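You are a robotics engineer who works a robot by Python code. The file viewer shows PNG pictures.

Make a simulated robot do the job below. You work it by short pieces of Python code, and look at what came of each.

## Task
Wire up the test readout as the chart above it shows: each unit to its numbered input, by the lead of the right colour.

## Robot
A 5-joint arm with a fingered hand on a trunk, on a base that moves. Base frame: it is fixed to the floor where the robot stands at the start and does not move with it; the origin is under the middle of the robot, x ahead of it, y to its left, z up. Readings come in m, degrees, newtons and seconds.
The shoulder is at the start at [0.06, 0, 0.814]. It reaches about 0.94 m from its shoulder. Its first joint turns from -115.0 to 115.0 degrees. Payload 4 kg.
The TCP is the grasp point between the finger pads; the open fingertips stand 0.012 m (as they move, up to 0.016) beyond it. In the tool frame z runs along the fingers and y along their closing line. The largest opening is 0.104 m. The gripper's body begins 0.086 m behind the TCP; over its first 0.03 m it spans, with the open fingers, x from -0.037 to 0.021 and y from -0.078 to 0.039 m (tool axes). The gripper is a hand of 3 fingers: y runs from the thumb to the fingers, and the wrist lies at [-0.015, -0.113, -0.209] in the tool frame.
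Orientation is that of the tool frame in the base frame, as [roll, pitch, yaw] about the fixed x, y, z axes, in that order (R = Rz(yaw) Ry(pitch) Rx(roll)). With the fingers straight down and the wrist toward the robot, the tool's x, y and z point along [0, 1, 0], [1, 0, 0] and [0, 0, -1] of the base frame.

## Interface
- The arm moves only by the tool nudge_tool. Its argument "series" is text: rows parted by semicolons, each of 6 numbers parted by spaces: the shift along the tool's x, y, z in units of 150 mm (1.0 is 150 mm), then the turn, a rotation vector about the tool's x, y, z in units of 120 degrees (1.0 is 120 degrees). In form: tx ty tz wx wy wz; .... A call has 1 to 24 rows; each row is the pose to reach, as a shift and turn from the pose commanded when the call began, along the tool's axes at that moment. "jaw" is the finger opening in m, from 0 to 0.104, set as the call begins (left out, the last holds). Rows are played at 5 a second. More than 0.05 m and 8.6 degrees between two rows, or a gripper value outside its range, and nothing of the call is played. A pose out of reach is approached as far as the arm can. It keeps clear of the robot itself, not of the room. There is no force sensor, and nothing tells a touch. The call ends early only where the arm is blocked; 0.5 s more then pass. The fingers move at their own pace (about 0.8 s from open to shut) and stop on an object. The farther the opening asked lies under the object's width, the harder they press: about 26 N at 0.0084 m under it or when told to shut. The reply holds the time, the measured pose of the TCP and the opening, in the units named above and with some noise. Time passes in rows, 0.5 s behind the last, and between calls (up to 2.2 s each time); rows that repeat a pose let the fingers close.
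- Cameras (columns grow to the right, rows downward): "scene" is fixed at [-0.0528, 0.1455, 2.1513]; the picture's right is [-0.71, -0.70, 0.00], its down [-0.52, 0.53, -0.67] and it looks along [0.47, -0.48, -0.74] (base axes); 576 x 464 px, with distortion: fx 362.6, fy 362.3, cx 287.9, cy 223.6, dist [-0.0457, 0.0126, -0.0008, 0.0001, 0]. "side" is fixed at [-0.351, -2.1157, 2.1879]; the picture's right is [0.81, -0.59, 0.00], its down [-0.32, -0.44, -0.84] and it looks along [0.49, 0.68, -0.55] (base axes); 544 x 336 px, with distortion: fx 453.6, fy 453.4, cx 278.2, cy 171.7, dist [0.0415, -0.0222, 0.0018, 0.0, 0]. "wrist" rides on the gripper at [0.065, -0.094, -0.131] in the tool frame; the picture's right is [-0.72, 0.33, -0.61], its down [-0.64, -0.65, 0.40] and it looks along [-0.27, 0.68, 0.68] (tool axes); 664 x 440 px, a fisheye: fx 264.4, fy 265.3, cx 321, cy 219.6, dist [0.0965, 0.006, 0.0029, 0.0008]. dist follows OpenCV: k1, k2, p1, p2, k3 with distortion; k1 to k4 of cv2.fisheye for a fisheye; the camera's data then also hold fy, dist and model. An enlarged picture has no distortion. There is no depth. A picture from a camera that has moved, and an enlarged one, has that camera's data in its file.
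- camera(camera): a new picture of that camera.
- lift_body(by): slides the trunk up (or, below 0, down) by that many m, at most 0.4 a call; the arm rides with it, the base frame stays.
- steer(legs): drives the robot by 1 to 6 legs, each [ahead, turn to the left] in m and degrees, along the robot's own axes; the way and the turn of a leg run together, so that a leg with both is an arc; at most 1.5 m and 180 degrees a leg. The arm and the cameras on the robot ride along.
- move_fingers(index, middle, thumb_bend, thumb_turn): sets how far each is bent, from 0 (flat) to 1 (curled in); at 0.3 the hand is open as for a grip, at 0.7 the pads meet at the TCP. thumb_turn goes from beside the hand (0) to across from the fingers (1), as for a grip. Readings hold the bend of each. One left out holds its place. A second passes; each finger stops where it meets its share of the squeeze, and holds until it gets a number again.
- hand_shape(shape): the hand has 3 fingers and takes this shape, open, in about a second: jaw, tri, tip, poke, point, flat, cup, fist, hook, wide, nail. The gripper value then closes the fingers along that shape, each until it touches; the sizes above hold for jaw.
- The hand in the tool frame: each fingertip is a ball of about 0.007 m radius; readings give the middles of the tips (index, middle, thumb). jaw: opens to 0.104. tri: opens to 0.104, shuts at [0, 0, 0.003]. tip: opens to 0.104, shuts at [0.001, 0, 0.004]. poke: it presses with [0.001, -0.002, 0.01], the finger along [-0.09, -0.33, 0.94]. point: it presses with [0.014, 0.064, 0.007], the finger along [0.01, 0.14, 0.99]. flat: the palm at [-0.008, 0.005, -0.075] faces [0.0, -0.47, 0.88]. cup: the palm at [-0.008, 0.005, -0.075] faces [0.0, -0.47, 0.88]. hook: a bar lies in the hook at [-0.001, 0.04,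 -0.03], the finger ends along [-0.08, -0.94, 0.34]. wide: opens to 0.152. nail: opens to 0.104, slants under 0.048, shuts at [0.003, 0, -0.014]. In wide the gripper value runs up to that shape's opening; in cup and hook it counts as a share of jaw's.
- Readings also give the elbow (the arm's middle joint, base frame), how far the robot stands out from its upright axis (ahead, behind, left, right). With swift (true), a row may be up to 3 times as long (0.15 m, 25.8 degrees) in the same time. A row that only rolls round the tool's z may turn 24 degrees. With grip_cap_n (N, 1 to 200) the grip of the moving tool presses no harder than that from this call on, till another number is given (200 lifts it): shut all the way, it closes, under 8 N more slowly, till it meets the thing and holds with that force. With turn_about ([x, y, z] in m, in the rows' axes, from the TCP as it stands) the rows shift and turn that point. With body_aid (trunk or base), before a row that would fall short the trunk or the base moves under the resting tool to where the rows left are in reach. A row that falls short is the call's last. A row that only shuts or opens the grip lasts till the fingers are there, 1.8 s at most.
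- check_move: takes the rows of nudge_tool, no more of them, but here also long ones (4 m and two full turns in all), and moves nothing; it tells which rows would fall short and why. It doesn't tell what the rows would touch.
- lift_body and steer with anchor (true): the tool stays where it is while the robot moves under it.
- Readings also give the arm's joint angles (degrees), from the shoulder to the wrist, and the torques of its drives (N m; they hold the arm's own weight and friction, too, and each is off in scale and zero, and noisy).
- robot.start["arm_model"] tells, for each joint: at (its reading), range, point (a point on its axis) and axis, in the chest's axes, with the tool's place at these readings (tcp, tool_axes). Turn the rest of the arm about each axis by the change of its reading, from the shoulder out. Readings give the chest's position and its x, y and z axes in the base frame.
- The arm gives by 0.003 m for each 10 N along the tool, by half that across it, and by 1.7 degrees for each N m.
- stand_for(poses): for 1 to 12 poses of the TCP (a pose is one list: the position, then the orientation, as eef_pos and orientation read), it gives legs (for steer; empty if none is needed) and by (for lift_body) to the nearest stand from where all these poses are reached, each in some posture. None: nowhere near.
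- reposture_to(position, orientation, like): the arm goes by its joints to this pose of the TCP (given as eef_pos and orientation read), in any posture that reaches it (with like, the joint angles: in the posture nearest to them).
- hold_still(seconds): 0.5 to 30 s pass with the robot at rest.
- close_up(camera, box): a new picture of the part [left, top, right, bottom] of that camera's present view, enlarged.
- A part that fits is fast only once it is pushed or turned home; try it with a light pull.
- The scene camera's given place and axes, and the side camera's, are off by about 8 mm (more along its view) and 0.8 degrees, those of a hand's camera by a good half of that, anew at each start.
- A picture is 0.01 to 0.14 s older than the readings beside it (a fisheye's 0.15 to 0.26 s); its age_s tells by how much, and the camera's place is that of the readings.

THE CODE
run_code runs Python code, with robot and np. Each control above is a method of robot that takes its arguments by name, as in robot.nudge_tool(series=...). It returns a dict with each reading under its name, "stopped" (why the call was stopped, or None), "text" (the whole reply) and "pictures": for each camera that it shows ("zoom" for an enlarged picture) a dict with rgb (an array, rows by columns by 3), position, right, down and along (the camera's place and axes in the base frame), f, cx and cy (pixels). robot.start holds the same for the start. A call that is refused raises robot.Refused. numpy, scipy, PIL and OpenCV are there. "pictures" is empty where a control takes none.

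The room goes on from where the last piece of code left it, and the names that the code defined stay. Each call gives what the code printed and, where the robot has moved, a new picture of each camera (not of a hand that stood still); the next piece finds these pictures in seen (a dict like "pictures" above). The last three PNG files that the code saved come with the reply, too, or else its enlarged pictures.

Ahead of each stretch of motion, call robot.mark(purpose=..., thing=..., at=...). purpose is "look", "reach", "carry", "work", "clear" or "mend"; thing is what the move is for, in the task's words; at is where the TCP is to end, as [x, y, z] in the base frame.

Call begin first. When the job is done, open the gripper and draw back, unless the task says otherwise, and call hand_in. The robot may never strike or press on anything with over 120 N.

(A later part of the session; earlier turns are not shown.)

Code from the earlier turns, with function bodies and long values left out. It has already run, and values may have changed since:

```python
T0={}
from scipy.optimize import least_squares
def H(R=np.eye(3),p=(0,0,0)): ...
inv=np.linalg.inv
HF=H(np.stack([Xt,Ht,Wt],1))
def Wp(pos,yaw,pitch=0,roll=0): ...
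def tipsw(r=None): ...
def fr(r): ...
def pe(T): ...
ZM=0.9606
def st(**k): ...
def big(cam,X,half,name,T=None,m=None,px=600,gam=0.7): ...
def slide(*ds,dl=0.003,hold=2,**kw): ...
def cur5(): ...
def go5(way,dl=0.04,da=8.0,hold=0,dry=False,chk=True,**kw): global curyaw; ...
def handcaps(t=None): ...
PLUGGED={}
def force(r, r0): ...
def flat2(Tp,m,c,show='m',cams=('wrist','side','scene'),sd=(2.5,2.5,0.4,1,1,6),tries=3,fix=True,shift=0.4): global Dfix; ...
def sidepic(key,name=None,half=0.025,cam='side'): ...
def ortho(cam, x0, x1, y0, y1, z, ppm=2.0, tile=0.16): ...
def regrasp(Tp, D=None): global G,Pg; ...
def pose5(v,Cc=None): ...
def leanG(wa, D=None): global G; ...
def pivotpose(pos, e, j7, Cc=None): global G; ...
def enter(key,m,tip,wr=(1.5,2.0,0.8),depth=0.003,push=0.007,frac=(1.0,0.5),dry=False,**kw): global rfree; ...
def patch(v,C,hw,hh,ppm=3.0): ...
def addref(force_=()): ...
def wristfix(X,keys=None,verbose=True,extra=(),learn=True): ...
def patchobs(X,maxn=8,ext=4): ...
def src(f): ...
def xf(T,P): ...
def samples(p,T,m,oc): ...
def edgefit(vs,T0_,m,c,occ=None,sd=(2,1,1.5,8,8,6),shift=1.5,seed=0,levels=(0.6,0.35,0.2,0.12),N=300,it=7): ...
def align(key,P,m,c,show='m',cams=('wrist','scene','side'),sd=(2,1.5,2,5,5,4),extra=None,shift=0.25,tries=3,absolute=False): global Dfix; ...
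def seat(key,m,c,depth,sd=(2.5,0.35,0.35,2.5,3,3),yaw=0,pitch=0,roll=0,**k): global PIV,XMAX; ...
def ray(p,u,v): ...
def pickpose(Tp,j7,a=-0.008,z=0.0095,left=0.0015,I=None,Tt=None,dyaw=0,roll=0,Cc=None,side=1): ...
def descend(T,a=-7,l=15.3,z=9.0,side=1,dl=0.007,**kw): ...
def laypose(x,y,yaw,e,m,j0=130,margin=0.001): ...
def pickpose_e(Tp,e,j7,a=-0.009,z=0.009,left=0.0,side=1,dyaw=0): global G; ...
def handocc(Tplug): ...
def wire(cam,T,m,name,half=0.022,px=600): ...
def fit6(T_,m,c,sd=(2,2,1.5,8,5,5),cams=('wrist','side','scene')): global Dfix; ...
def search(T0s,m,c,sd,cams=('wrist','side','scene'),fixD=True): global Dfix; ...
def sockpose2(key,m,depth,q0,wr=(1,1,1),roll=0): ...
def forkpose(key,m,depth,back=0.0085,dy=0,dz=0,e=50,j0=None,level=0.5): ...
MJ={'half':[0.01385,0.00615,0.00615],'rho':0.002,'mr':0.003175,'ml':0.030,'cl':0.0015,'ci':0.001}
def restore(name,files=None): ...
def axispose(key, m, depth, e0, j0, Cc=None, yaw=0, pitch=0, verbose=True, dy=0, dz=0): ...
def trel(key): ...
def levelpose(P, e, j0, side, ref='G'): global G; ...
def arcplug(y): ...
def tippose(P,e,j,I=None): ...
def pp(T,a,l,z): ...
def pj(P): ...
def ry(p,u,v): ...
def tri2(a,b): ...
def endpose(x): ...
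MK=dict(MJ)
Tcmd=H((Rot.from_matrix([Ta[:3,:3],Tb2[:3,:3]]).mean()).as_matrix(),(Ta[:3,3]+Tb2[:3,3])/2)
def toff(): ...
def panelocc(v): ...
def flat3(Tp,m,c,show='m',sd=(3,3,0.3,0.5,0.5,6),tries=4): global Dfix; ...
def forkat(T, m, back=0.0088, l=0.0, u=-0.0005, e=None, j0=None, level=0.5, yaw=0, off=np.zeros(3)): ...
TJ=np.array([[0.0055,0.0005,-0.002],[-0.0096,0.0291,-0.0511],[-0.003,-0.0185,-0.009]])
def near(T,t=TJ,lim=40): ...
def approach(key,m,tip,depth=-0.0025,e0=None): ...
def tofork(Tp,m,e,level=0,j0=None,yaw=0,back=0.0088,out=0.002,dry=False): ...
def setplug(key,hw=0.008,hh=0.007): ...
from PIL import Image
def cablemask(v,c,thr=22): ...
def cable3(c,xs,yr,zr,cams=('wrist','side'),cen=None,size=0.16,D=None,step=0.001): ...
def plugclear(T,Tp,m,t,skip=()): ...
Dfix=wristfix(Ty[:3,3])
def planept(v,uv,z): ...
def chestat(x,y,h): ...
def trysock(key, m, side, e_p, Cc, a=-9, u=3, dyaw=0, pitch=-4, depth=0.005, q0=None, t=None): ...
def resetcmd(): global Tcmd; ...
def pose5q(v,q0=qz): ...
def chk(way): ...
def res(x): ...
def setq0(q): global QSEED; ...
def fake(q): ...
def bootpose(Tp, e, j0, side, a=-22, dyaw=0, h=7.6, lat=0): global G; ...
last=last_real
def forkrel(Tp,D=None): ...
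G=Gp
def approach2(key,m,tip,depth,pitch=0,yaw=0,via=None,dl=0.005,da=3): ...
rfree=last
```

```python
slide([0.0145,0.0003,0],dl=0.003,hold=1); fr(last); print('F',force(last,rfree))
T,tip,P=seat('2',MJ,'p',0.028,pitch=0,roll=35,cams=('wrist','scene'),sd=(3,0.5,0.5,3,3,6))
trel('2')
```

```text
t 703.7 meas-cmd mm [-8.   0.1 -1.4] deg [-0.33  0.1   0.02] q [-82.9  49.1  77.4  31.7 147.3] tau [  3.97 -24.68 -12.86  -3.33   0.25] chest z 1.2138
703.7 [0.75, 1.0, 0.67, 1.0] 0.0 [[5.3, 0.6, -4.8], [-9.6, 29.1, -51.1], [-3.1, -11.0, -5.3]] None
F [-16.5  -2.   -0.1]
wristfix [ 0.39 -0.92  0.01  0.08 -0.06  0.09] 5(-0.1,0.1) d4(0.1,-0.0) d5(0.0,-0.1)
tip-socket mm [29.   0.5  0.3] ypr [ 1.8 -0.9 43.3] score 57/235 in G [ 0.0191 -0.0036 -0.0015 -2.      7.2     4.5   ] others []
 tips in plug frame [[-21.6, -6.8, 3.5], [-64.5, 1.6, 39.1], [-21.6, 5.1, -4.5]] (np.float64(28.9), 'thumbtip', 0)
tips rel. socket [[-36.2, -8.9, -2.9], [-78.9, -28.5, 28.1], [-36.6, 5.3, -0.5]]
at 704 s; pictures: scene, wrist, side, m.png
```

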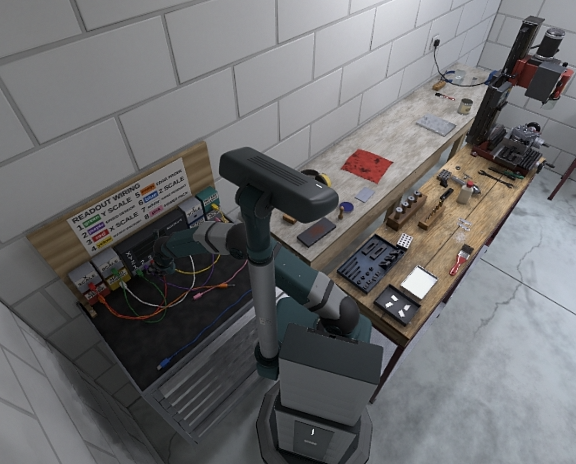

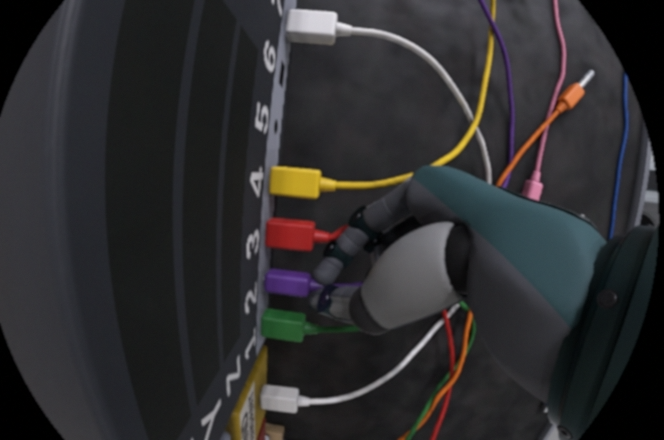

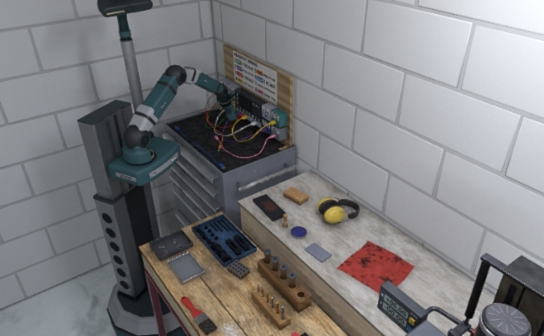

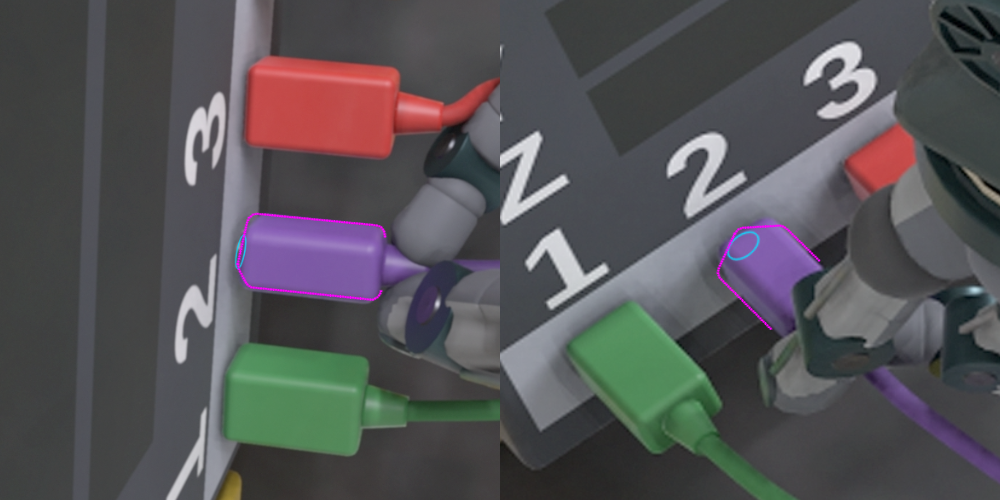

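```python
slide([0.0028,0.0003,0],dl=0.0014,hold=1); fr(last); print('F',force(last,rfree))
T,tip,P=seat('2',MJ,'p',0.0295,pitch=0,roll=40,cams=('wrist','scene'),sd=(2,0.5,0.5,3,3,6),tries=4)
trel('2'); q=big('wrist',T0['2']+[-0.012,0,0],0.035,'b1')
```

```text
t 705.0 meas-cmd mm [-10.4  -0.5  -0.3] deg [-0.55  0.14  0.28] q [-82.9  49.4  76.9  31.9 146.9] tau [  4.45 -26.26 -13.69  -4.01   0.45] chest z 1.2138
705.0 [0.75, 1.0, 0.69, 1.0] 0.0008 [[4.3, 0.5, -4.3], [-9.6, 29.1, -51.1], [-0.4, -15.4, -6.3]] None
F [-19.7  -2.1  -0.6]
no panel features seen
tip-socket mm [28.3  0.7 -0.8] ypr [ 0.4  4.5 43.7] score 52/206 in G [ 0.0189 -0.0019 -0.0002 -6.6    10.3     4.6   ] others []
 tips in plug frame [[-20.9, -10.2, 0.4], [-65.5, -5.1, 34.9], [-17.2, 4.9, -5.5]] (np.float64(24.5), 'thumbtip', 0)
tips rel. socket [[-36.7, -7.4, -2.4], [-78.8, -27.8, 29.4], [-32.6, 7.6, 3.4]]
at 705 s; pictures: scene, wrist, side, m.png, b1.png
```

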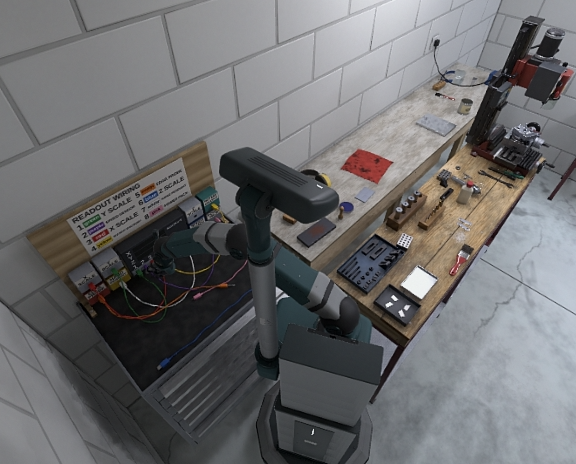

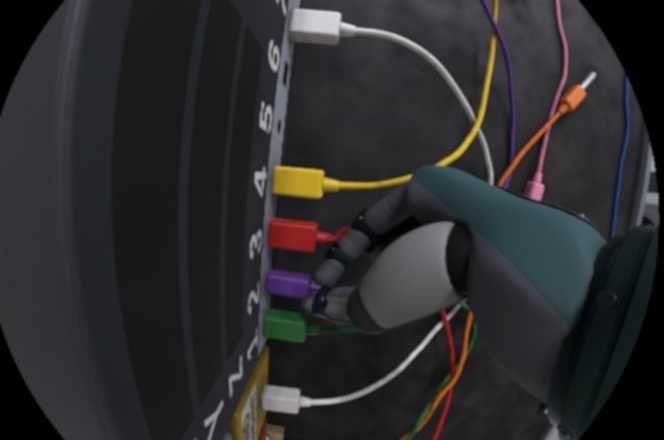

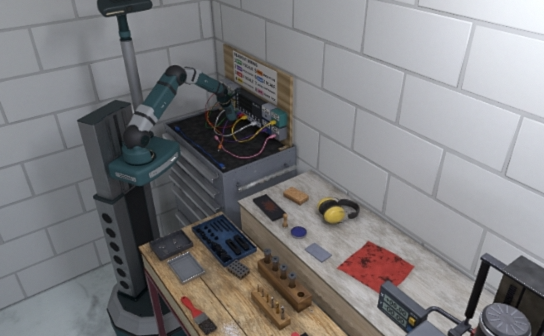

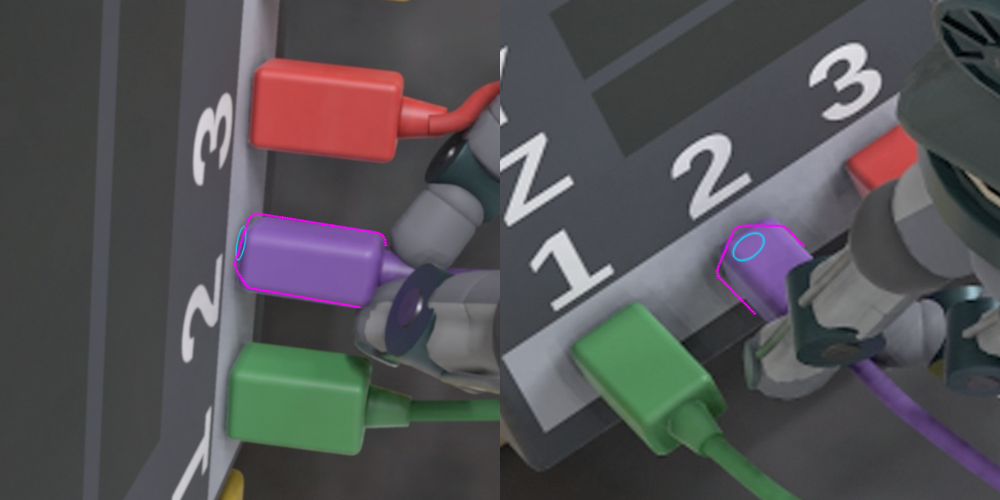

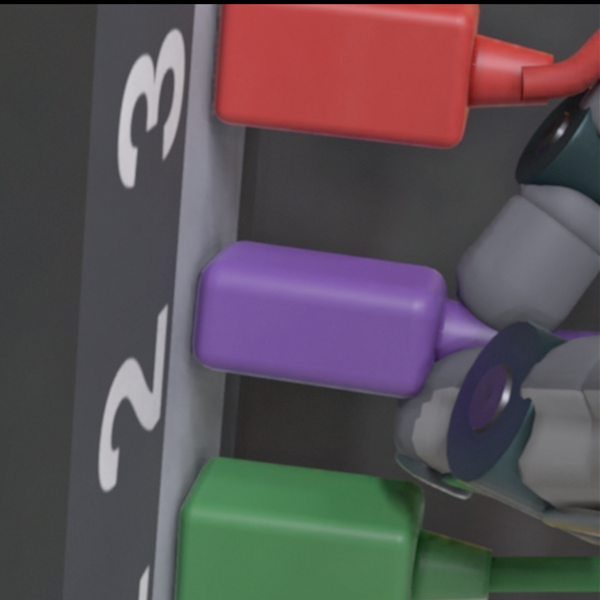

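```python
slide([-0.018,0,0],dl=0.0045,hold=1); fr(last); print('F',force(last,rfree))
robot.mark(purpose='clear',thing='purple lead at input 2',at=[float(x) for x in Tcmd[:3,3]+[-0.05,0,0.05]])
st(index=0.72,thumb_bend=0.50)
T,tip,P=seat('2',MJ,'p',0.0295,pitch=0,roll=40,cams=('wrist','scene'),sd=(2,0.5,0.5,3,3,6),tries=4)
PLUGGED['2']='p'; setplug('2',0.0085,0.0085)
o=ortho('side',0.5,0.95,-0.48,0.22,ZM+0.005,1.6); Image.fromarray(o).save('o2.png')
o=ortho('scene',0.5,0.95,-0.48,0.22,ZM+0.005,1.6); Image.fromarray(o).save('o.png')
```

```text
t 706.4 meas-cmd mm [ 2.5  1.6 -0.3] deg [-0.09 -0.22 -0.  ] q [-83.3  47.7  79.9  30.1 147.7] tau [ -2.16 -20.85  -4.37   1.27  -0.11] chest z 1.2144
706.4 [0.75, 1.0, 0.67, 1.0] 0.0002 [[5.1, -0.5, -5.8], [-9.6, 29.1, -51.1], [0.8, -13.1, -5.7]] None
F [ 8.4 -0.3 -1. ]
708.3 [0.72, 1.0, 0.55, 1.0] 0.0219 [[6.5, 1.5, 1.9], [-9.6, 29.1, -51.1], [-0.3, -28.7, -18.6]] None
    [ -0.58 -20.49  -7.01  -0.4    0.04]
wristfix [-1.26 -1.8   1.41 -0.   -0.11  0.1 ] 5(-0.1,0.1) 6(-0.0,-0.0) d2(-0.0,0.1) d3(0.1,0.2) xz(0.0,-0.1) d4(0.1,-0.3) d5(0.0,-0.1)
tip-socket mm [29.6  0.2  0.3] ypr [-0.3 -0.4 45.7] score 56/198 in G [ 0.0294 -0.0059 -0.0042 -4.3     6.3     6.4   ] others []
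 tips in plug frame [[-29.1, -10.6, 1.5], [-74.4, 2.3, 41.6], [-25.5, 26.3, 2.6]] (np.float64(30.4), 'thumbtip', 0)
at 708 s; pictures: scene, wrist, side, m.png, o2.png, o.png
```

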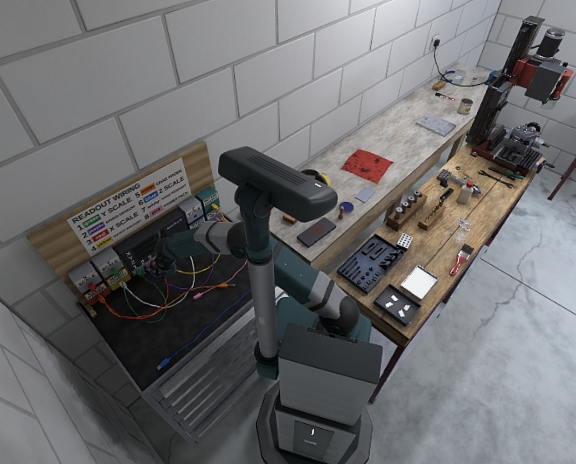

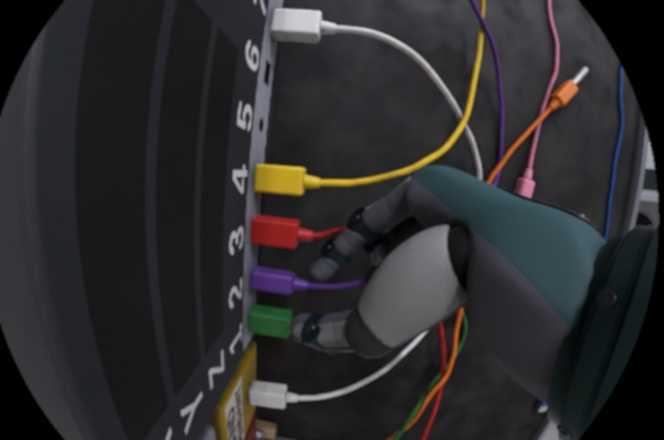

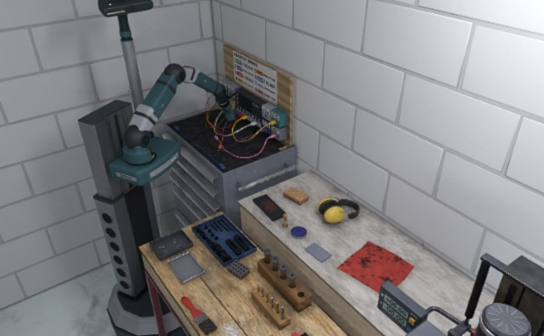

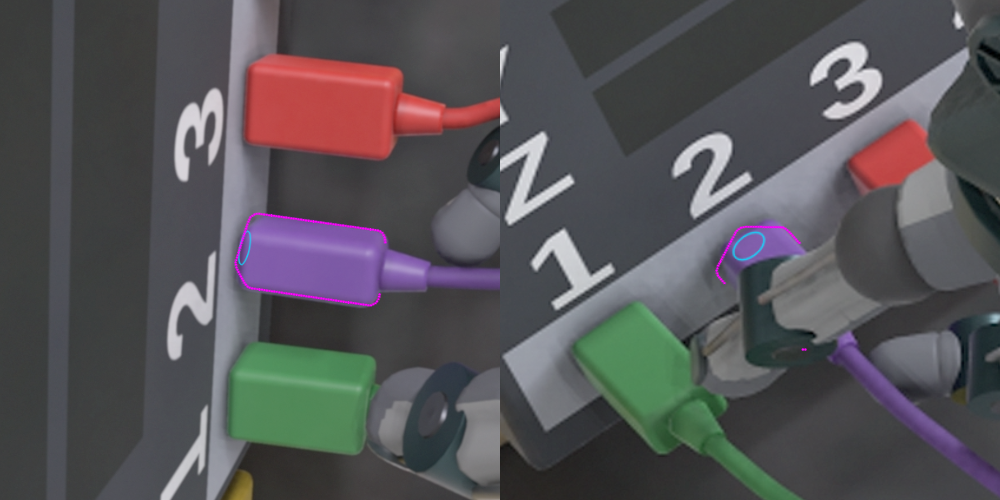

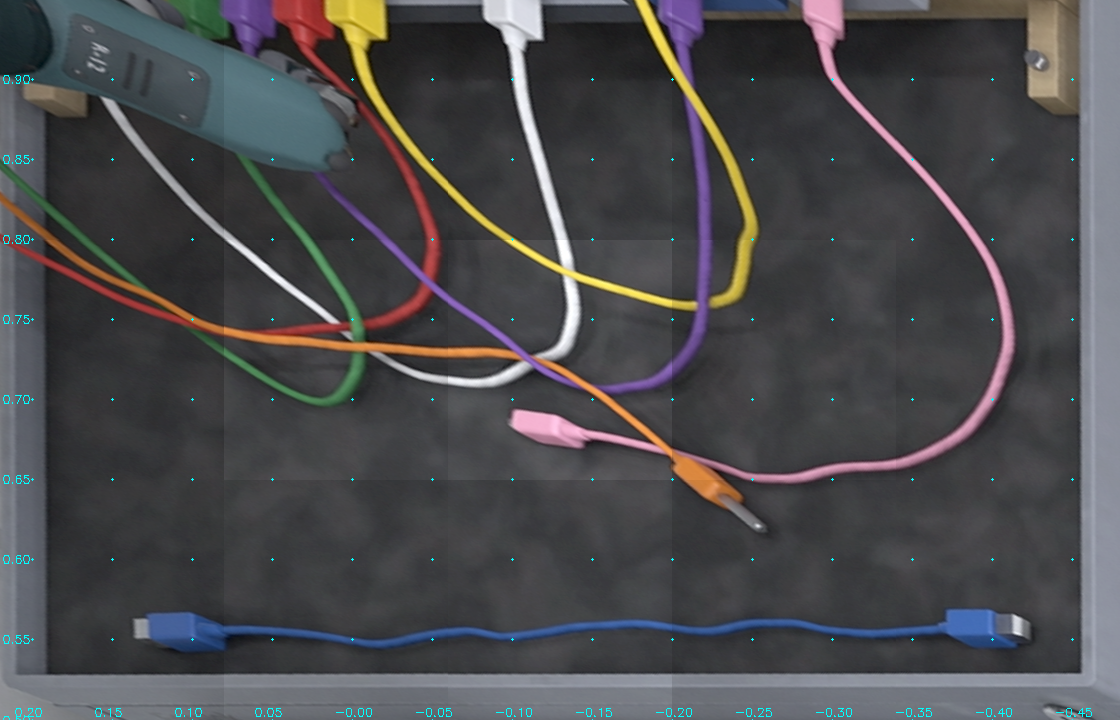

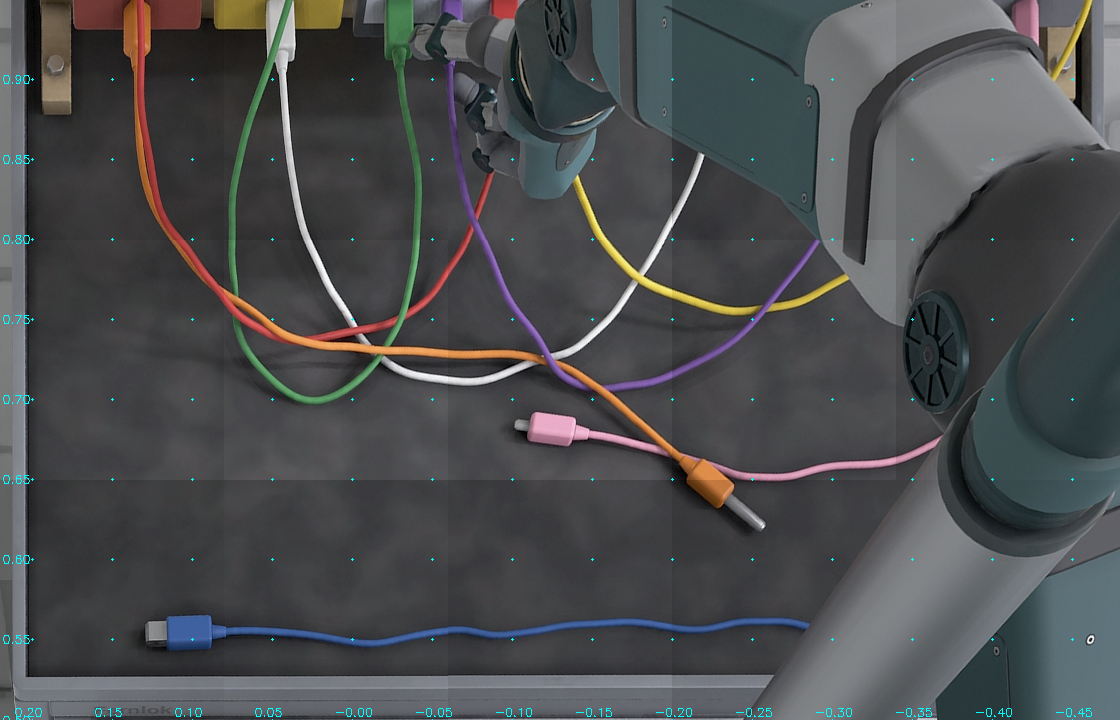

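```python
TkL=flat2(Wp([0.682,-0.125,ZM+0.0061],84),MK,'k',cams=('scene','side'),fix=False,sd=(3,3,0.4,1,1,6))
I2=np.array([0.006,0.0043,0.008]); T2=np.array([-0.0005,-0.013,-0.0055]); TL2=np.array([I2,TJ[1],T2])
def pinchpose(Tp,It,Tt,side,a=-8,h=8.3,dyaw=0,lat=0,x0=(50,60),tilt=0):
    # hand state whose loaded pinch line is level (index higher by tilt) and square to the plug turned by dyaw
    global G
    Gs=G; G=HF@H(p=(It+Tt)/2); P=pp(Tp,a,lat,h); W_=Wp(P,pe(Tp)[3]+dyaw)
    def f(x):
        d=np.diff(xf(pose5([*P,*x])@HF,np.array([Tt,It])),axis=0)[0]; d/=np.linalg.norm(d); return [d@W_[:3,0],d[2]-np.sin(np.radians(tilt))]
    s=least_squares(f,x0,diff_step=1e-3,x_scale=50); v=np.r_[P,s.x]; T=pose5(v); G=Gs
    return inv(T)@W_,v
Gp,vp=pinchpose(TkL,I2,T2,-1,a=-7); G=Gp; T=pose5(vp); W=handcaps(TL2)
print(np.round(vp,4),near(T,TL2,20),{k:np.round(xf(T@HF,np.array(W[k][:2]))-[0,0,ZM],3).tolist() for k in ('idx2','mid1')})
Pg=Wp([0,0,0],0,-2)@H(p=[0.007,0,-0.002])
for d in (0.005,0.0105):
    vv,T=axispose('8',MK,d,70,110,verbose=False); print('   ',d,np.round(vv,4),pe(T@G@Pg)[3:],near(T,TL2,25),'cam',np.round(xf(T@HF,[0.065,0.004,-0.161])[0]-T0['8'],3))
```

```text
plug [ 0.6809 -0.1252  0.9666 82.1     0.1     0.4   ] score 138/315 [array([-0. ,  0.1]), array([0. , 0.1])] []
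 tips in plug frame [[91.0, -157.7, 56.6], [116.2, -157.7, 83.9]] above mat [61.5 88.7] true-cmd [-1.1  2.2 -0.3]
[ 0.68   -0.1321  0.9689 49.7613 50.8765] {'mat': (0.3, 'thumbtip')} {'idx2': [[0.7, -0.146, 0.019], [0.709, -0.161, 0.035]], 'mid1': [[0.695, -0.17, 0.028], [0.697, -0.198, 0.065]]}
    0.005 [  0.8666  -0.238    1.0319  76.2827 125.729 ] [-0.   0.  38.5] {'panel': (17.4, 'thumbtip'), 'plug7': (7.4, 'thumbtip'), 'boot7': (12.6, 'thumbtip'), 'plugSPEED': (18.3, 'idx1'), 'bootSPEED': (14.2, 'idx1')} cam [-0.016 -0.044  0.17 ]
    0.0105 [  0.8721  -0.238    1.0319  76.2835 125.6869] [-0.   0.  38.5] {'panel': (11.9, 'thumbtip'), 'plug7': (7.4, 'thumbtip'), 'boot7': (13.7, 'thumbtip'), 'plugSPEED': (14.3, 'idx1'), 'bootSPEED': (11.0, 'idx1')} cam [-0.011 -0.044  0.17 ]
at 708 s; pictures: m.png
```

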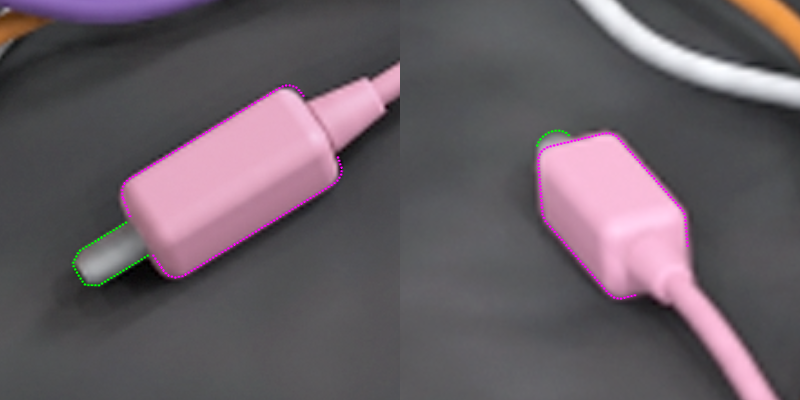

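```python
c5=cur5(); hv=vp+[0,0,0.024,0,0]
way=[c5+[-0.010,-0.003,0.018,0,-1],[0.785,-0.075,1.095,64,122],[0.70,-0.12,1.06,55,75],hv+[0,0,0.012,0,3],hv]
robot.mark(purpose='reach',thing='pink lead, free plug',at=[float(x) for x in pose5(vp)[:3,3]])
go5(way,dl=0.035,da=8.3,chk=False)
st(index=0.712,thumb_bend=0.48)
TkL=flat2(TkL,MK,'k')
```

```text
clear mm {'panel': (np.float64(29.2), 'thumbtip', 0), 'board': (np.float64(75.2), 'thumbtip', 0), 'mat': (np.float64(28.0), 'thumbtip', 124), 'footR': (np.float64(287.2), 'mid1', 124), 'rimR': (np.float64(250.2), 'wrist', 124), 'plug4': (np.float64(31.4), 'idx2', 0), 'plug7': (np.float64(90.8), 'palm', 0), 'plugPOWER': (np.float64(238.5), 'palm', 124), 'boot7': (np.float64(88.4), 'palm', 0), 'boot4': (np.float64(25.5), 'idx1', 0), 'plug3': (np.float64(12.5), 'idxtip', 0), 'boot3': (np.float64(8.3), 'idxtip', 1), 'plug1': (np.float64(8.7), 'thumbtip', 0), 'boot1': (np.float64(11.3), 'thumbtip', 0), 'bootPOWER': (np.float64(235.0), 'palm', 124), 'plugSPEED': (np.float64(176.2), 'palm', 0), 'bootSPEED': (np.float64(177.1), 'palm', 0), 'plugROT': (np.float64(226.9), 'palm', 77), 'bootROT': (np.float64(223.9), 'palm', 81), 'plug2': (np.float64(6.0), 'idxtip', 0), 'boot2': (np.float64(-0.4), 'idxtip', 1)}
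t 711.6 meas-cmd mm [-1.9  1.3 -0.4] deg [-0.28  0.03  0.6 ] q [-78.1  29.2 127.5 -16.9  50.4] tau [  0.18 -14.22  -4.31  -0.76   0.08] chest z 1.2129
712.5 [0.71, 1.0, 0.53, 1.0] 0.0264 [[6.0, 1.2, 4.5], [-9.6, 29.1, -51.1], [0.0, -31.0, -19.9]] None
    [ -0.43 -14.49  -4.61  -0.73   0.05]
no panel features seen
plug [ 0.6812 -0.1256  0.9669 82.      0.3     2.6   ] score 214/470 [array([-0.4,  0.1]), array([-0.1,  0.6])] []
 tips in plug frame [[-5.1, -3.6, 26.9], [-0.2, 36.9, 27.6]] above mat [33.  35.5] true-cmd [-1.8  1.2 -0.7]
at 713 s; pictures: scene, wrist, side, m.png
```

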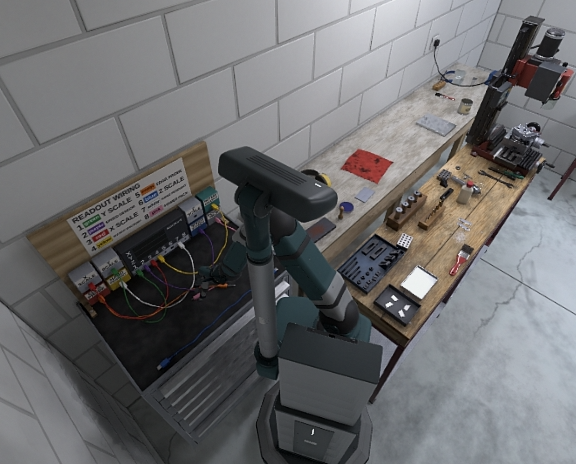

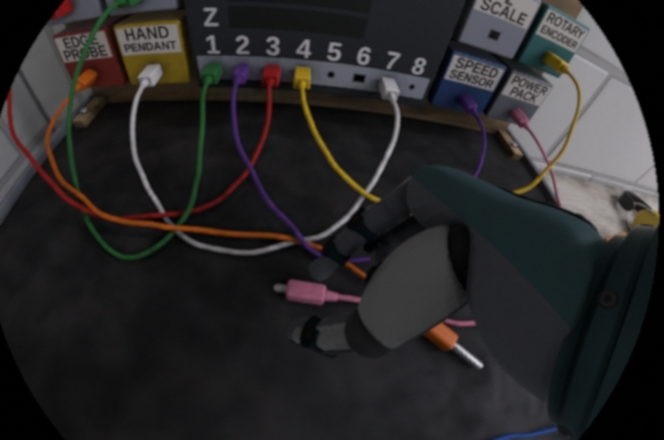

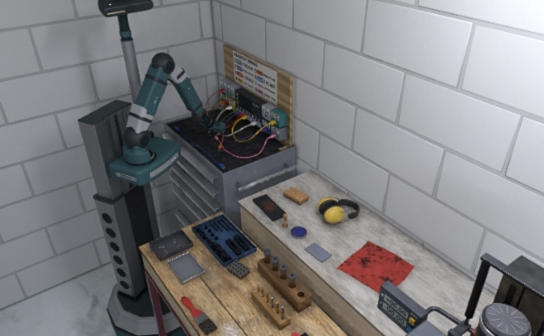

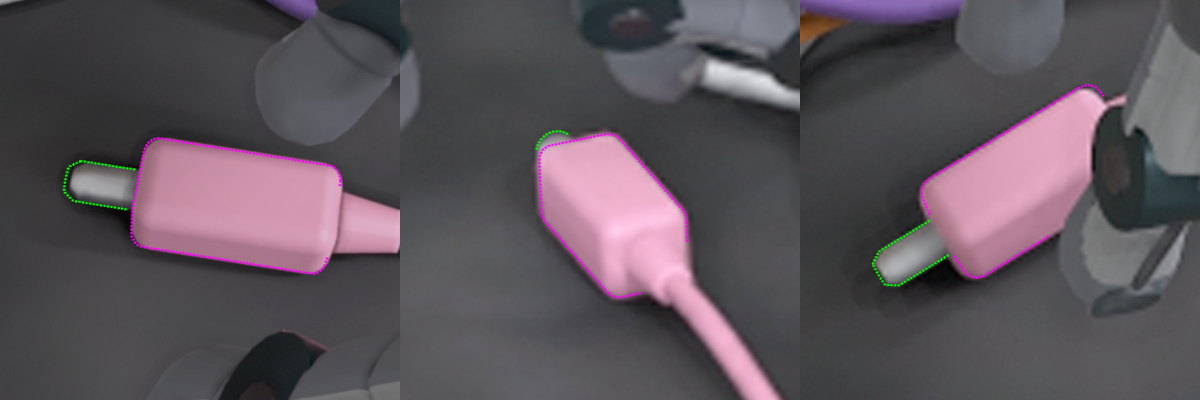

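```python
TkL=Wp(TkL[:3,3],pe(TkL)[3])
descend(TkL,a=-7.5,l=13.8,z=9.3,side=-1,grip_cap_n=16)
print(np.round(xf(inv(TkL),xf(Dfix,tipsw()))*1000,1).tolist())
st(index=0.715,thumb_bend=0.69)
Tk2=flat2(TkL,MK,'k',sd=(2,3,0.8,3,3,8),tries=4)
```

```text
t 714.0 meas-cmd mm [-1.3  2.2  0.3] deg [-0.5   0.05 -0.05] q [-77.5  33.6 125.7 -19.5  50.2] tau [ -0.03 -14.63  -4.27  -0.84   0.07] chest z 1.2129
[[-6.5, -14.1, 3.6], [-47.7, 2.0, 50.0], [-1.3, 26.3, 6.0]]
715.3 [0.68, 1.0, 0.69, 1.0] 0.0078 [[6.1, 5.7, 9.3], [-9.6, 29.1, -51.1], [-1.9, -12.1, -3.9]] None
    [  0.67 -12.62  -3.62  -0.48  -0.06]
no panel features seen
plug [ 0.6879 -0.1278  0.967  88.8    -0.4     3.6   ] score 141/336 [array([ 0.1, -0. ]), array([0.1, 0.3])] [(140, [0.6879, -0.1279, 0.9669, 88.5, 0.4, 3.2])]
 tips in plug frame [[-8.4, -12.4, 4.7], [-6.5, 11.0, 2.0]] above mat [10.2  9. ] true-cmd [-1.3  1.5  2.4]
at 715 s; pictures: scene, wrist, side, m.png
```

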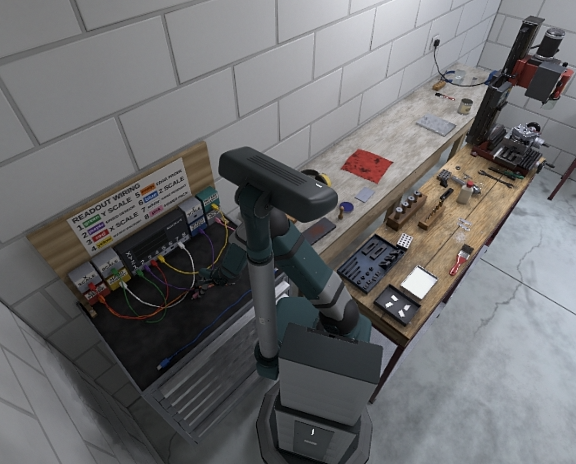

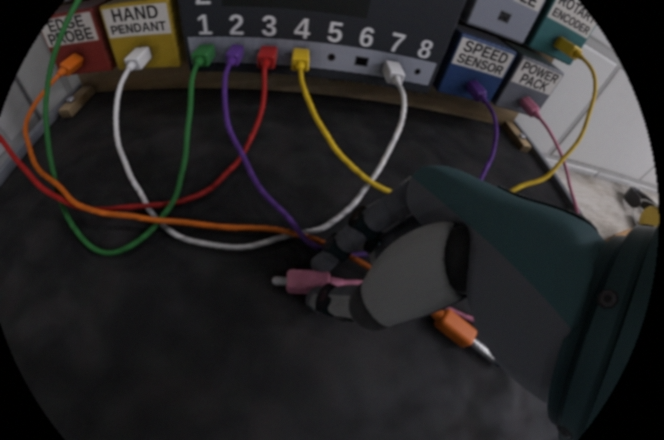

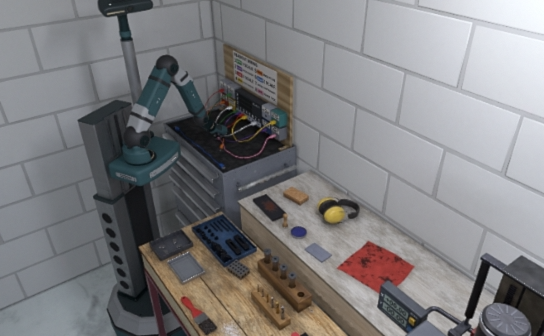

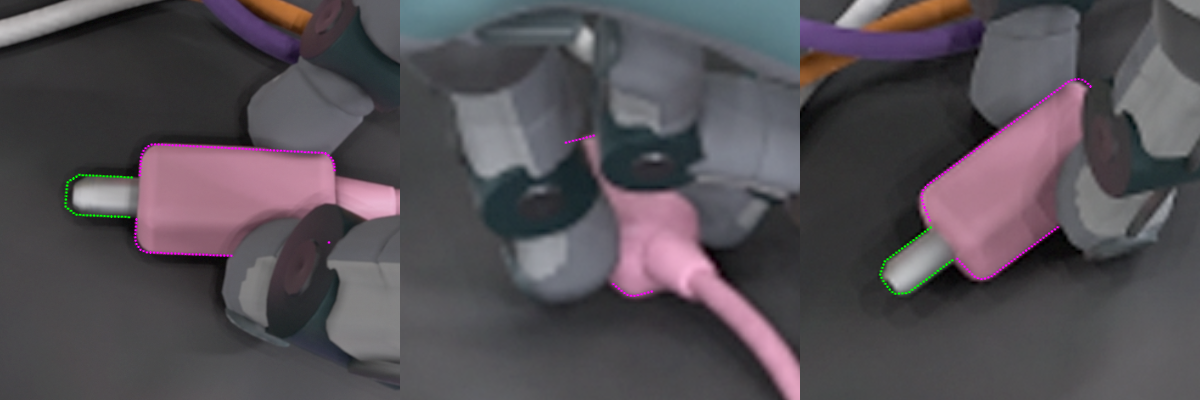

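```python
regrasp(Tk2,Dfix)
vs_,Ts_=axispose('8',MK,-0.012,76,126)
c5=cur5()
robot.mark(purpose='carry',thing='pink lead to input 8',at=[float(x) for x in Ts_[:3,3]])
go5([c5+[0.0,-0.004,0.02,0,0],[0.70,-0.165,1.04,56,64],[0.725,-0.20,1.065,63,85]],dl=0.018,da=6,hold=0,chk=False); fr(last)
T,tip,P=align('8',Pg,MK,'k',cams=('wrist','side','scene'),sd=(2,1.5,2,6,10,6),tries=3)
o=ortho('side',0.5,0.95,-0.48,0.22,ZM+0.005,1.6); Image.fromarray(o).save('o2.png')
```

```text
w in plug frame [ 0.181 -0.664 -0.725] pinch a,u [-7.5  3.4]
[  0.8491  -0.2391   1.0328  79.5737 132.3204] q [-67.1  44.6  80.   45.  132.3] plug [-0.  -0.  43.4] err 0.0 {'panel': (30.3, 'cam'), 'plug7': (13.7, 'thumbtip'), 'boot7': (13.9, 'thumbtip'), 'plugSPEED': (36.3, 'idx2'), 'bootSPEED': (29.8, 'idx1')}
clear mm {'panel': (np.float64(148.4), 'idx1', 74), 'board': (np.float64(194.4), 'idx1', 74), 'mat': (np.float64(-1.4), 'thumbtip', 0), 'footR': (np.float64(235.4), 'idx1', 74), 'rimR': (np.float64(207.9), 'mid1', 74), 'plug4': (np.float64(145.4), 'idx1', 6), 'plug7': (np.float64(125.2), 'idxtip', 74), 'plugPOWER': (np.float64(180.6), 'idx1', 74), 'boot7': (np.float64(115.2), 'idxtip', 74), 'boot4': (np.float64(136.9), 'idx1', 6), 'plug3': (np.float64(157.4), 'idx1', 4), 'boot3': (np.float64(150.5), 'idx1', 5), 'plug1': (np.float64(193.6), 'idx1', 1), 'boot1': (np.float64(188.9), 'idx2', 6), 'bootPOWER': (np.float64(177.1), 'idx1', 74), 'plugSPEED': (np.float64(135.2), 'idx1', 74), 'bootSPEED': (np.float64(128.5), 'idx1', 74), 'plugROT': (np.float64(165.8), 'palm', 74), 'bootROT': (np.float64(159.9), 'palm', 74), 'plug2': (np.float64(173.3), 'idx1', 2), 'boot2': (np.float64(168.4), 'idx1', 3)}
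t 717.7 meas-cmd mm [-2.   1.9  0.8] deg [ 0.11  0.14 -0.1 ] q [-70.1  21.7 117.5  13.8  85.2] tau [ -0.15 -13.49  -6.3   -0.54  -0.03] chest z 1.2144
717.7 [0.66, 1.0, 0.69, 1.0] 0.0077 [[5.9, 4.7, 10.8], [-9.6, 29.1, -51.1], [0.8, -11.9, -3.0]] None
wristfix [-0.87 -0.3  -0.3  -0.27  0.02  0.27] 6(0.1,-0.0) 8(-0.0,-0.1) 5(-0.0,0.1) d7(-0.0,-0.0) d6(0.1,0.1)
tip-socket mm [-145.6   60.4   37.3] ypr [43.  -4.9 29.4] score 106/284 in G [ 0.009  -0.0023 -0.0005 -8.5     1.3     3.9   ] others []
at 718 s; pictures: scene, wrist, side, m.png, o2.png
```

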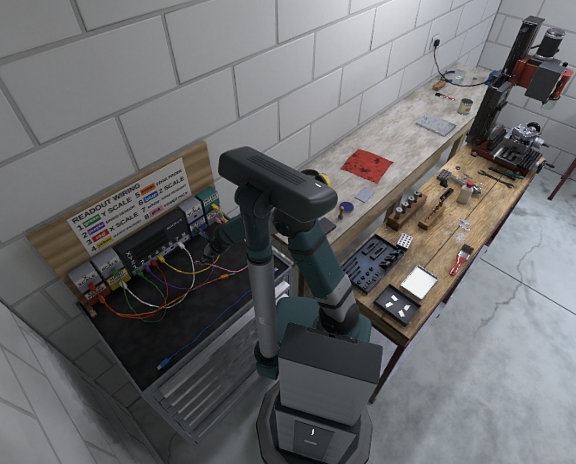

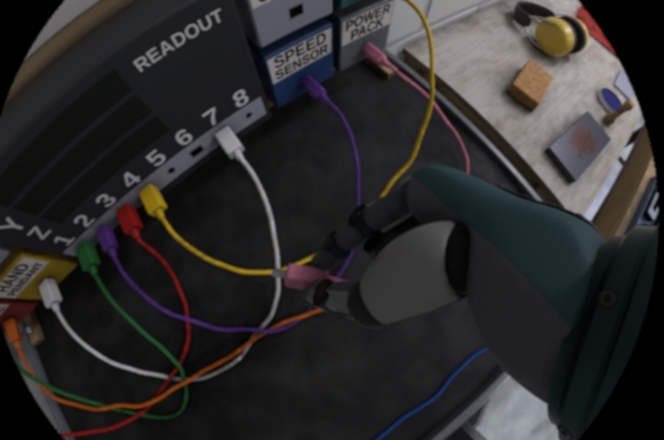

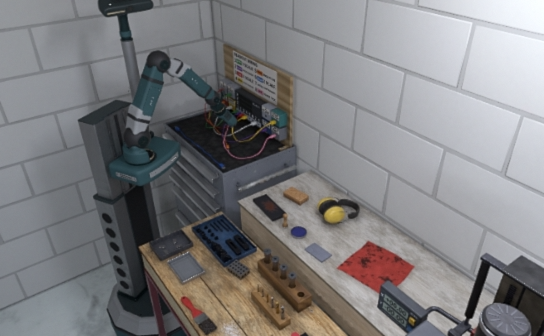

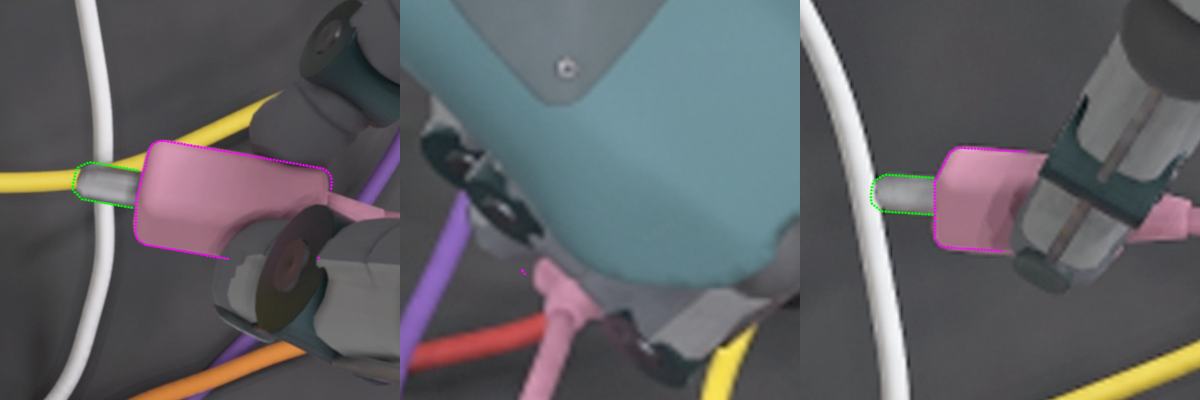

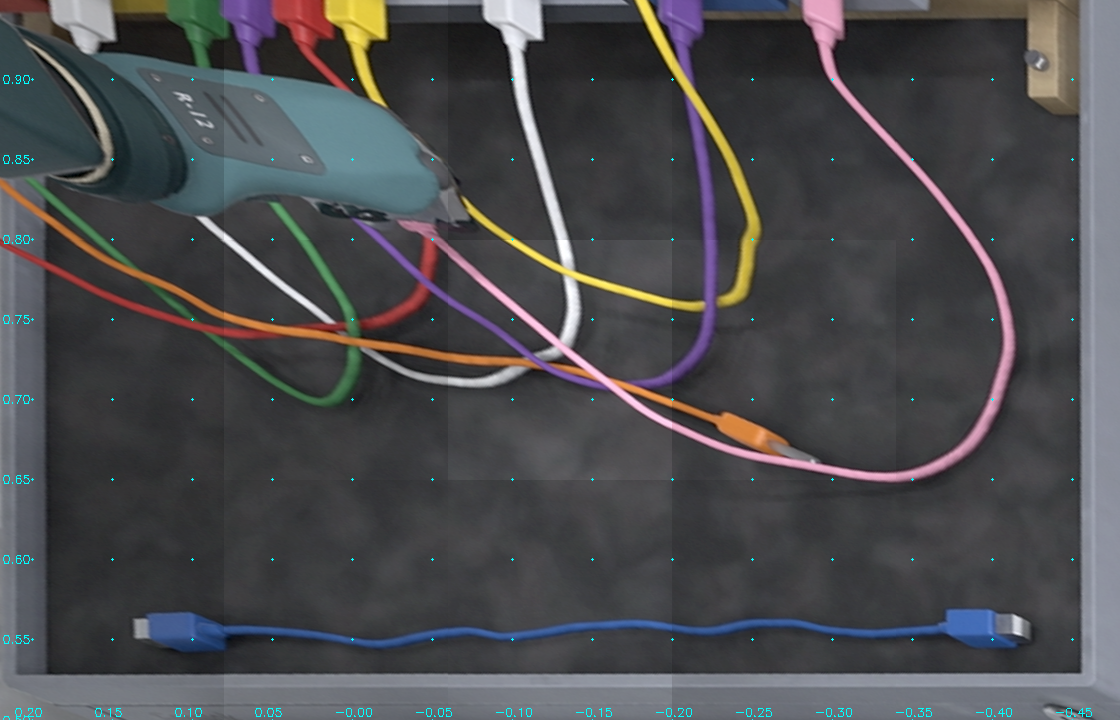

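```python
Pg=P
vs_,Ts_=axispose('8',MK,-0.010,76,126)
go5([[0.785,-0.232,1.066,vs_[3]-3,vs_[4]-12],vs_+[-0.014,0,0.008,0,0],vs_],dl=0.018,da=6,hold=1); fr(last)
T,tip,P=align('8',Pg,MK,'k',cams=('wrist','side','scene'),sd=(2,1.5,2,6,8,6),tries=4)
```

```text
[  0.8493  -0.2363   1.0312  72.919  126.7867] q [-67.   42.   86.9  33.9 126.8] plug [-0.   0.  46.7] err 0.0 {'panel': (33.0, 'thumbtip'), 'plug7': (12.0, 'thumbtip'), 'boot7': (12.1, 'thumbtip'), 'plugSPEED': (33.6, 'idx1'), 'bootSPEED': (26.8, 'idx1')}
clear mm {'panel': (np.float64(33.0), 'thumbtip', 74), 'board': (np.float64(70.6), 'cam', 74), 'mat': (np.float64(54.9), 'idxtip', 74), 'footR': (np.float64(151.5), 'idx1', 74), 'rimR': (np.float64(165.7), 'palm', 74), 'plug4': (np.float64(101.1), 'thumbtip', 74), 'plug7': (np.float64(12.0), 'thumbtip', 74), 'plugPOWER': (np.float64(93.9), 'idx1', 74), 'boot7': (np.float64(12.1), 'thumbtip', 74), 'boot4': (np.float64(104.9), 'thumbtip', 74), 'plug3': (np.float64(131.9), 'thumbtip', 74), 'boot3': (np.float64(135.8), 'thumbtip', 74), 'plug1': (np.float64(193.8), 'thumbtip', 74), 'boot1': (np.float64(197.9), 'thumbtip', 74), 'bootPOWER': (np.float64(92.6), 'idx1', 74), 'plugSPEED': (np.float64(33.6), 'idx1', 74), 'bootSPEED': (np.float64(26.8), 'idx1', 74), 'plugROT': (np.float64(89.3), 'palm', 74), 'bootROT': (np.float64(87.4), 'palm', 74), 'plug2': (np.float64(162.3), 'thumbtip', 74), 'boot2': (np.float64(166.9), 'thumbtip', 74)}
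t 720.3 meas-cmd mm [-1.8  1.5  0.6] deg [-0.1   0.07  0.22] q [-67.1  41.8  87.1  34.  126.5] tau [ -0.14 -20.06  -6.52  -0.43  -0.01] chest z 1.2144
720.3 [0.66, 1.0, 0.69, 1.0] 0.0075 [[5.9, 4.7, 10.8], [-9.6, 29.1, -51.1], [0.8, -11.9, -3.0]] None
wristfix [-1.05 -1.3   0.33 -0.08 -0.14 -0.05] Z(-0.0,-0.2) Z1(0.0,0.1)
tip-socket mm [-13.1   2.4  -0.5] ypr [-0.1 -1.1 50.6] score 114/301 in G [ 0.0088 -0.0019 -0.0034 -8.      0.3     8.    ] others []
at 720 s; pictures: scene, wrist, side, m.png
```

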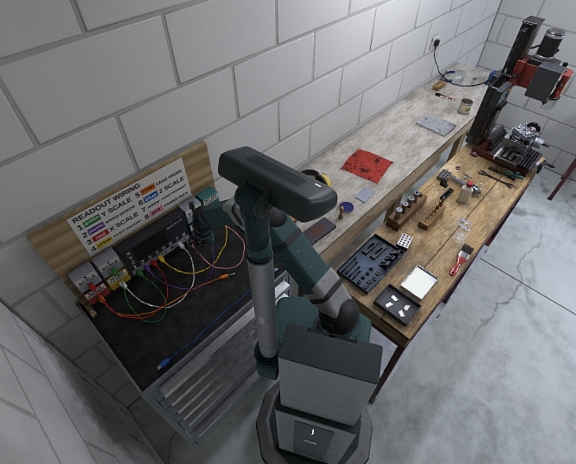

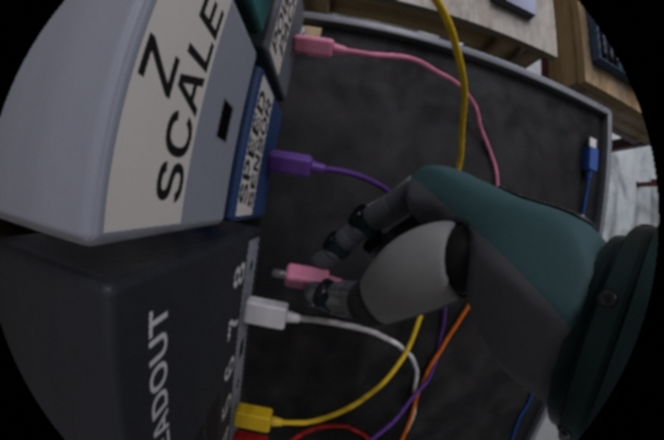

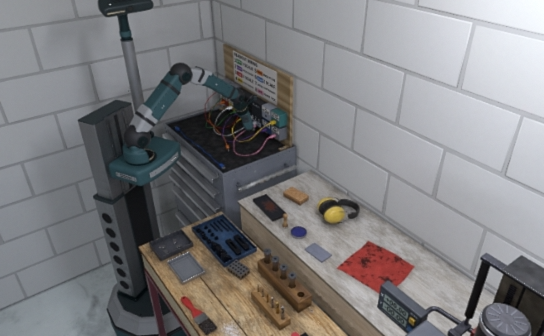

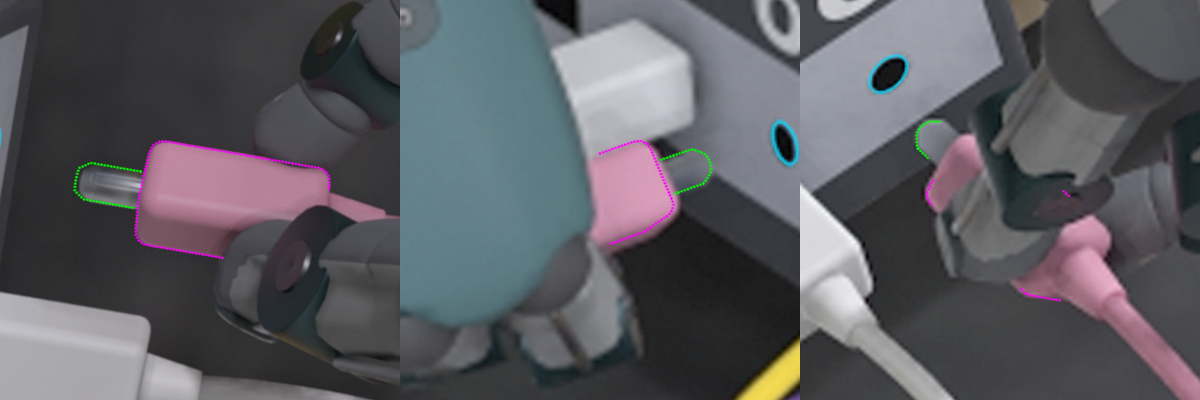

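```python
Pg=P
approach2('8',MK,tip,-0.0025,dl=0.004)
T,tip,P=align('8',Pg,MK,'k',cams=('wrist','side','scene'),sd=(1.5,1.2,1.5,4,4,4),tries=4)
```

```text
[  0.86    -0.2388   1.0323  74.0062 126.0313] q [-66.6  43.9  83.   37.2 126. ] plug [-0.   0.  50.5] err 0.0 {'panel': (22.3, 'thumbtip'), 'plug7': (9.9, 'thumbtip'), 'boot7': (14.7, 'thumbtip'), 'plugSPEED': (22.8, 'idx1'), 'bootSPEED': (17.3, 'idx1')}
cmd-true [ 2.9 -0.3 -1. ]
clear mm {'panel': (np.float64(22.3), 'thumbtip', 24), 'board': (np.float64(56.6), 'cam', 24), 'mat': (np.float64(54.9), 'idxtip', 0), 'footR': (np.float64(146.3), 'idx1', 24), 'rimR': (np.float64(164.8), 'idx1', 24), 'plug4': (np.float64(101.1), 'thumbtip', 0), 'plug7': (np.float64(9.8), 'thumbtip', 20), 'plugPOWER': (np.float64(86.2), 'idx1', 24), 'boot7': (np.float64(12.1), 'thumbtip', 0), 'boot4': (np.float64(104.9), 'thumbtip', 0), 'plug3': (np.float64(131.9), 'thumbtip', 0), 'boot3': (np.float64(135.8), 'thumbtip', 0), 'plug1': (np.float64(193.8), 'thumbtip', 0), 'boot1': (np.float64(197.9), 'thumbtip', 0), 'bootPOWER': (np.float64(85.8), 'idx1', 24), 'plugSPEED': (np.float64(22.8), 'idx1', 24), 'bootSPEED': (np.float64(17.3), 'idx1', 24), 'plugROT': (np.float64(79.8), 'palm', 24), 'bootROT': (np.float64(78.8), 'palm', 24), 'plug2': (np.float64(162.3), 'thumbtip', 0), 'boot2': (np.float64(166.9), 'thumbtip', 0)}
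t 721.4 meas-cmd mm [-2.3  0.9  0.8] deg [ 0.07 -0.32 -0.21] q [-66.8  43.4  83.7  36.6 126.3] tau [ -0.72 -19.94  -6.86  -0.46   0.04] chest z 1.2144
721.4 [0.66, 1.0, 0.69, 1.0] 0.0075 [[5.9, 4.7, 10.8], [-9.6, 29.1, -51.1], [0.8, -11.9, -3.0]] None
wristfix [-0.58 -2.26  0.7  -0.07 -0.14 -0.01] Z(-0.0,-0.2) Z1(0.1,0.2)
tip-socket mm [-2.7 -0.4  0.5] ypr [-0.1 -0.8 51.3] score 108/284 in G [ 0.0086 -0.0013 -0.0046 -7.7     0.2     8.8   ] others []
at 721 s; pictures: scene, wrist, side, m.png
```

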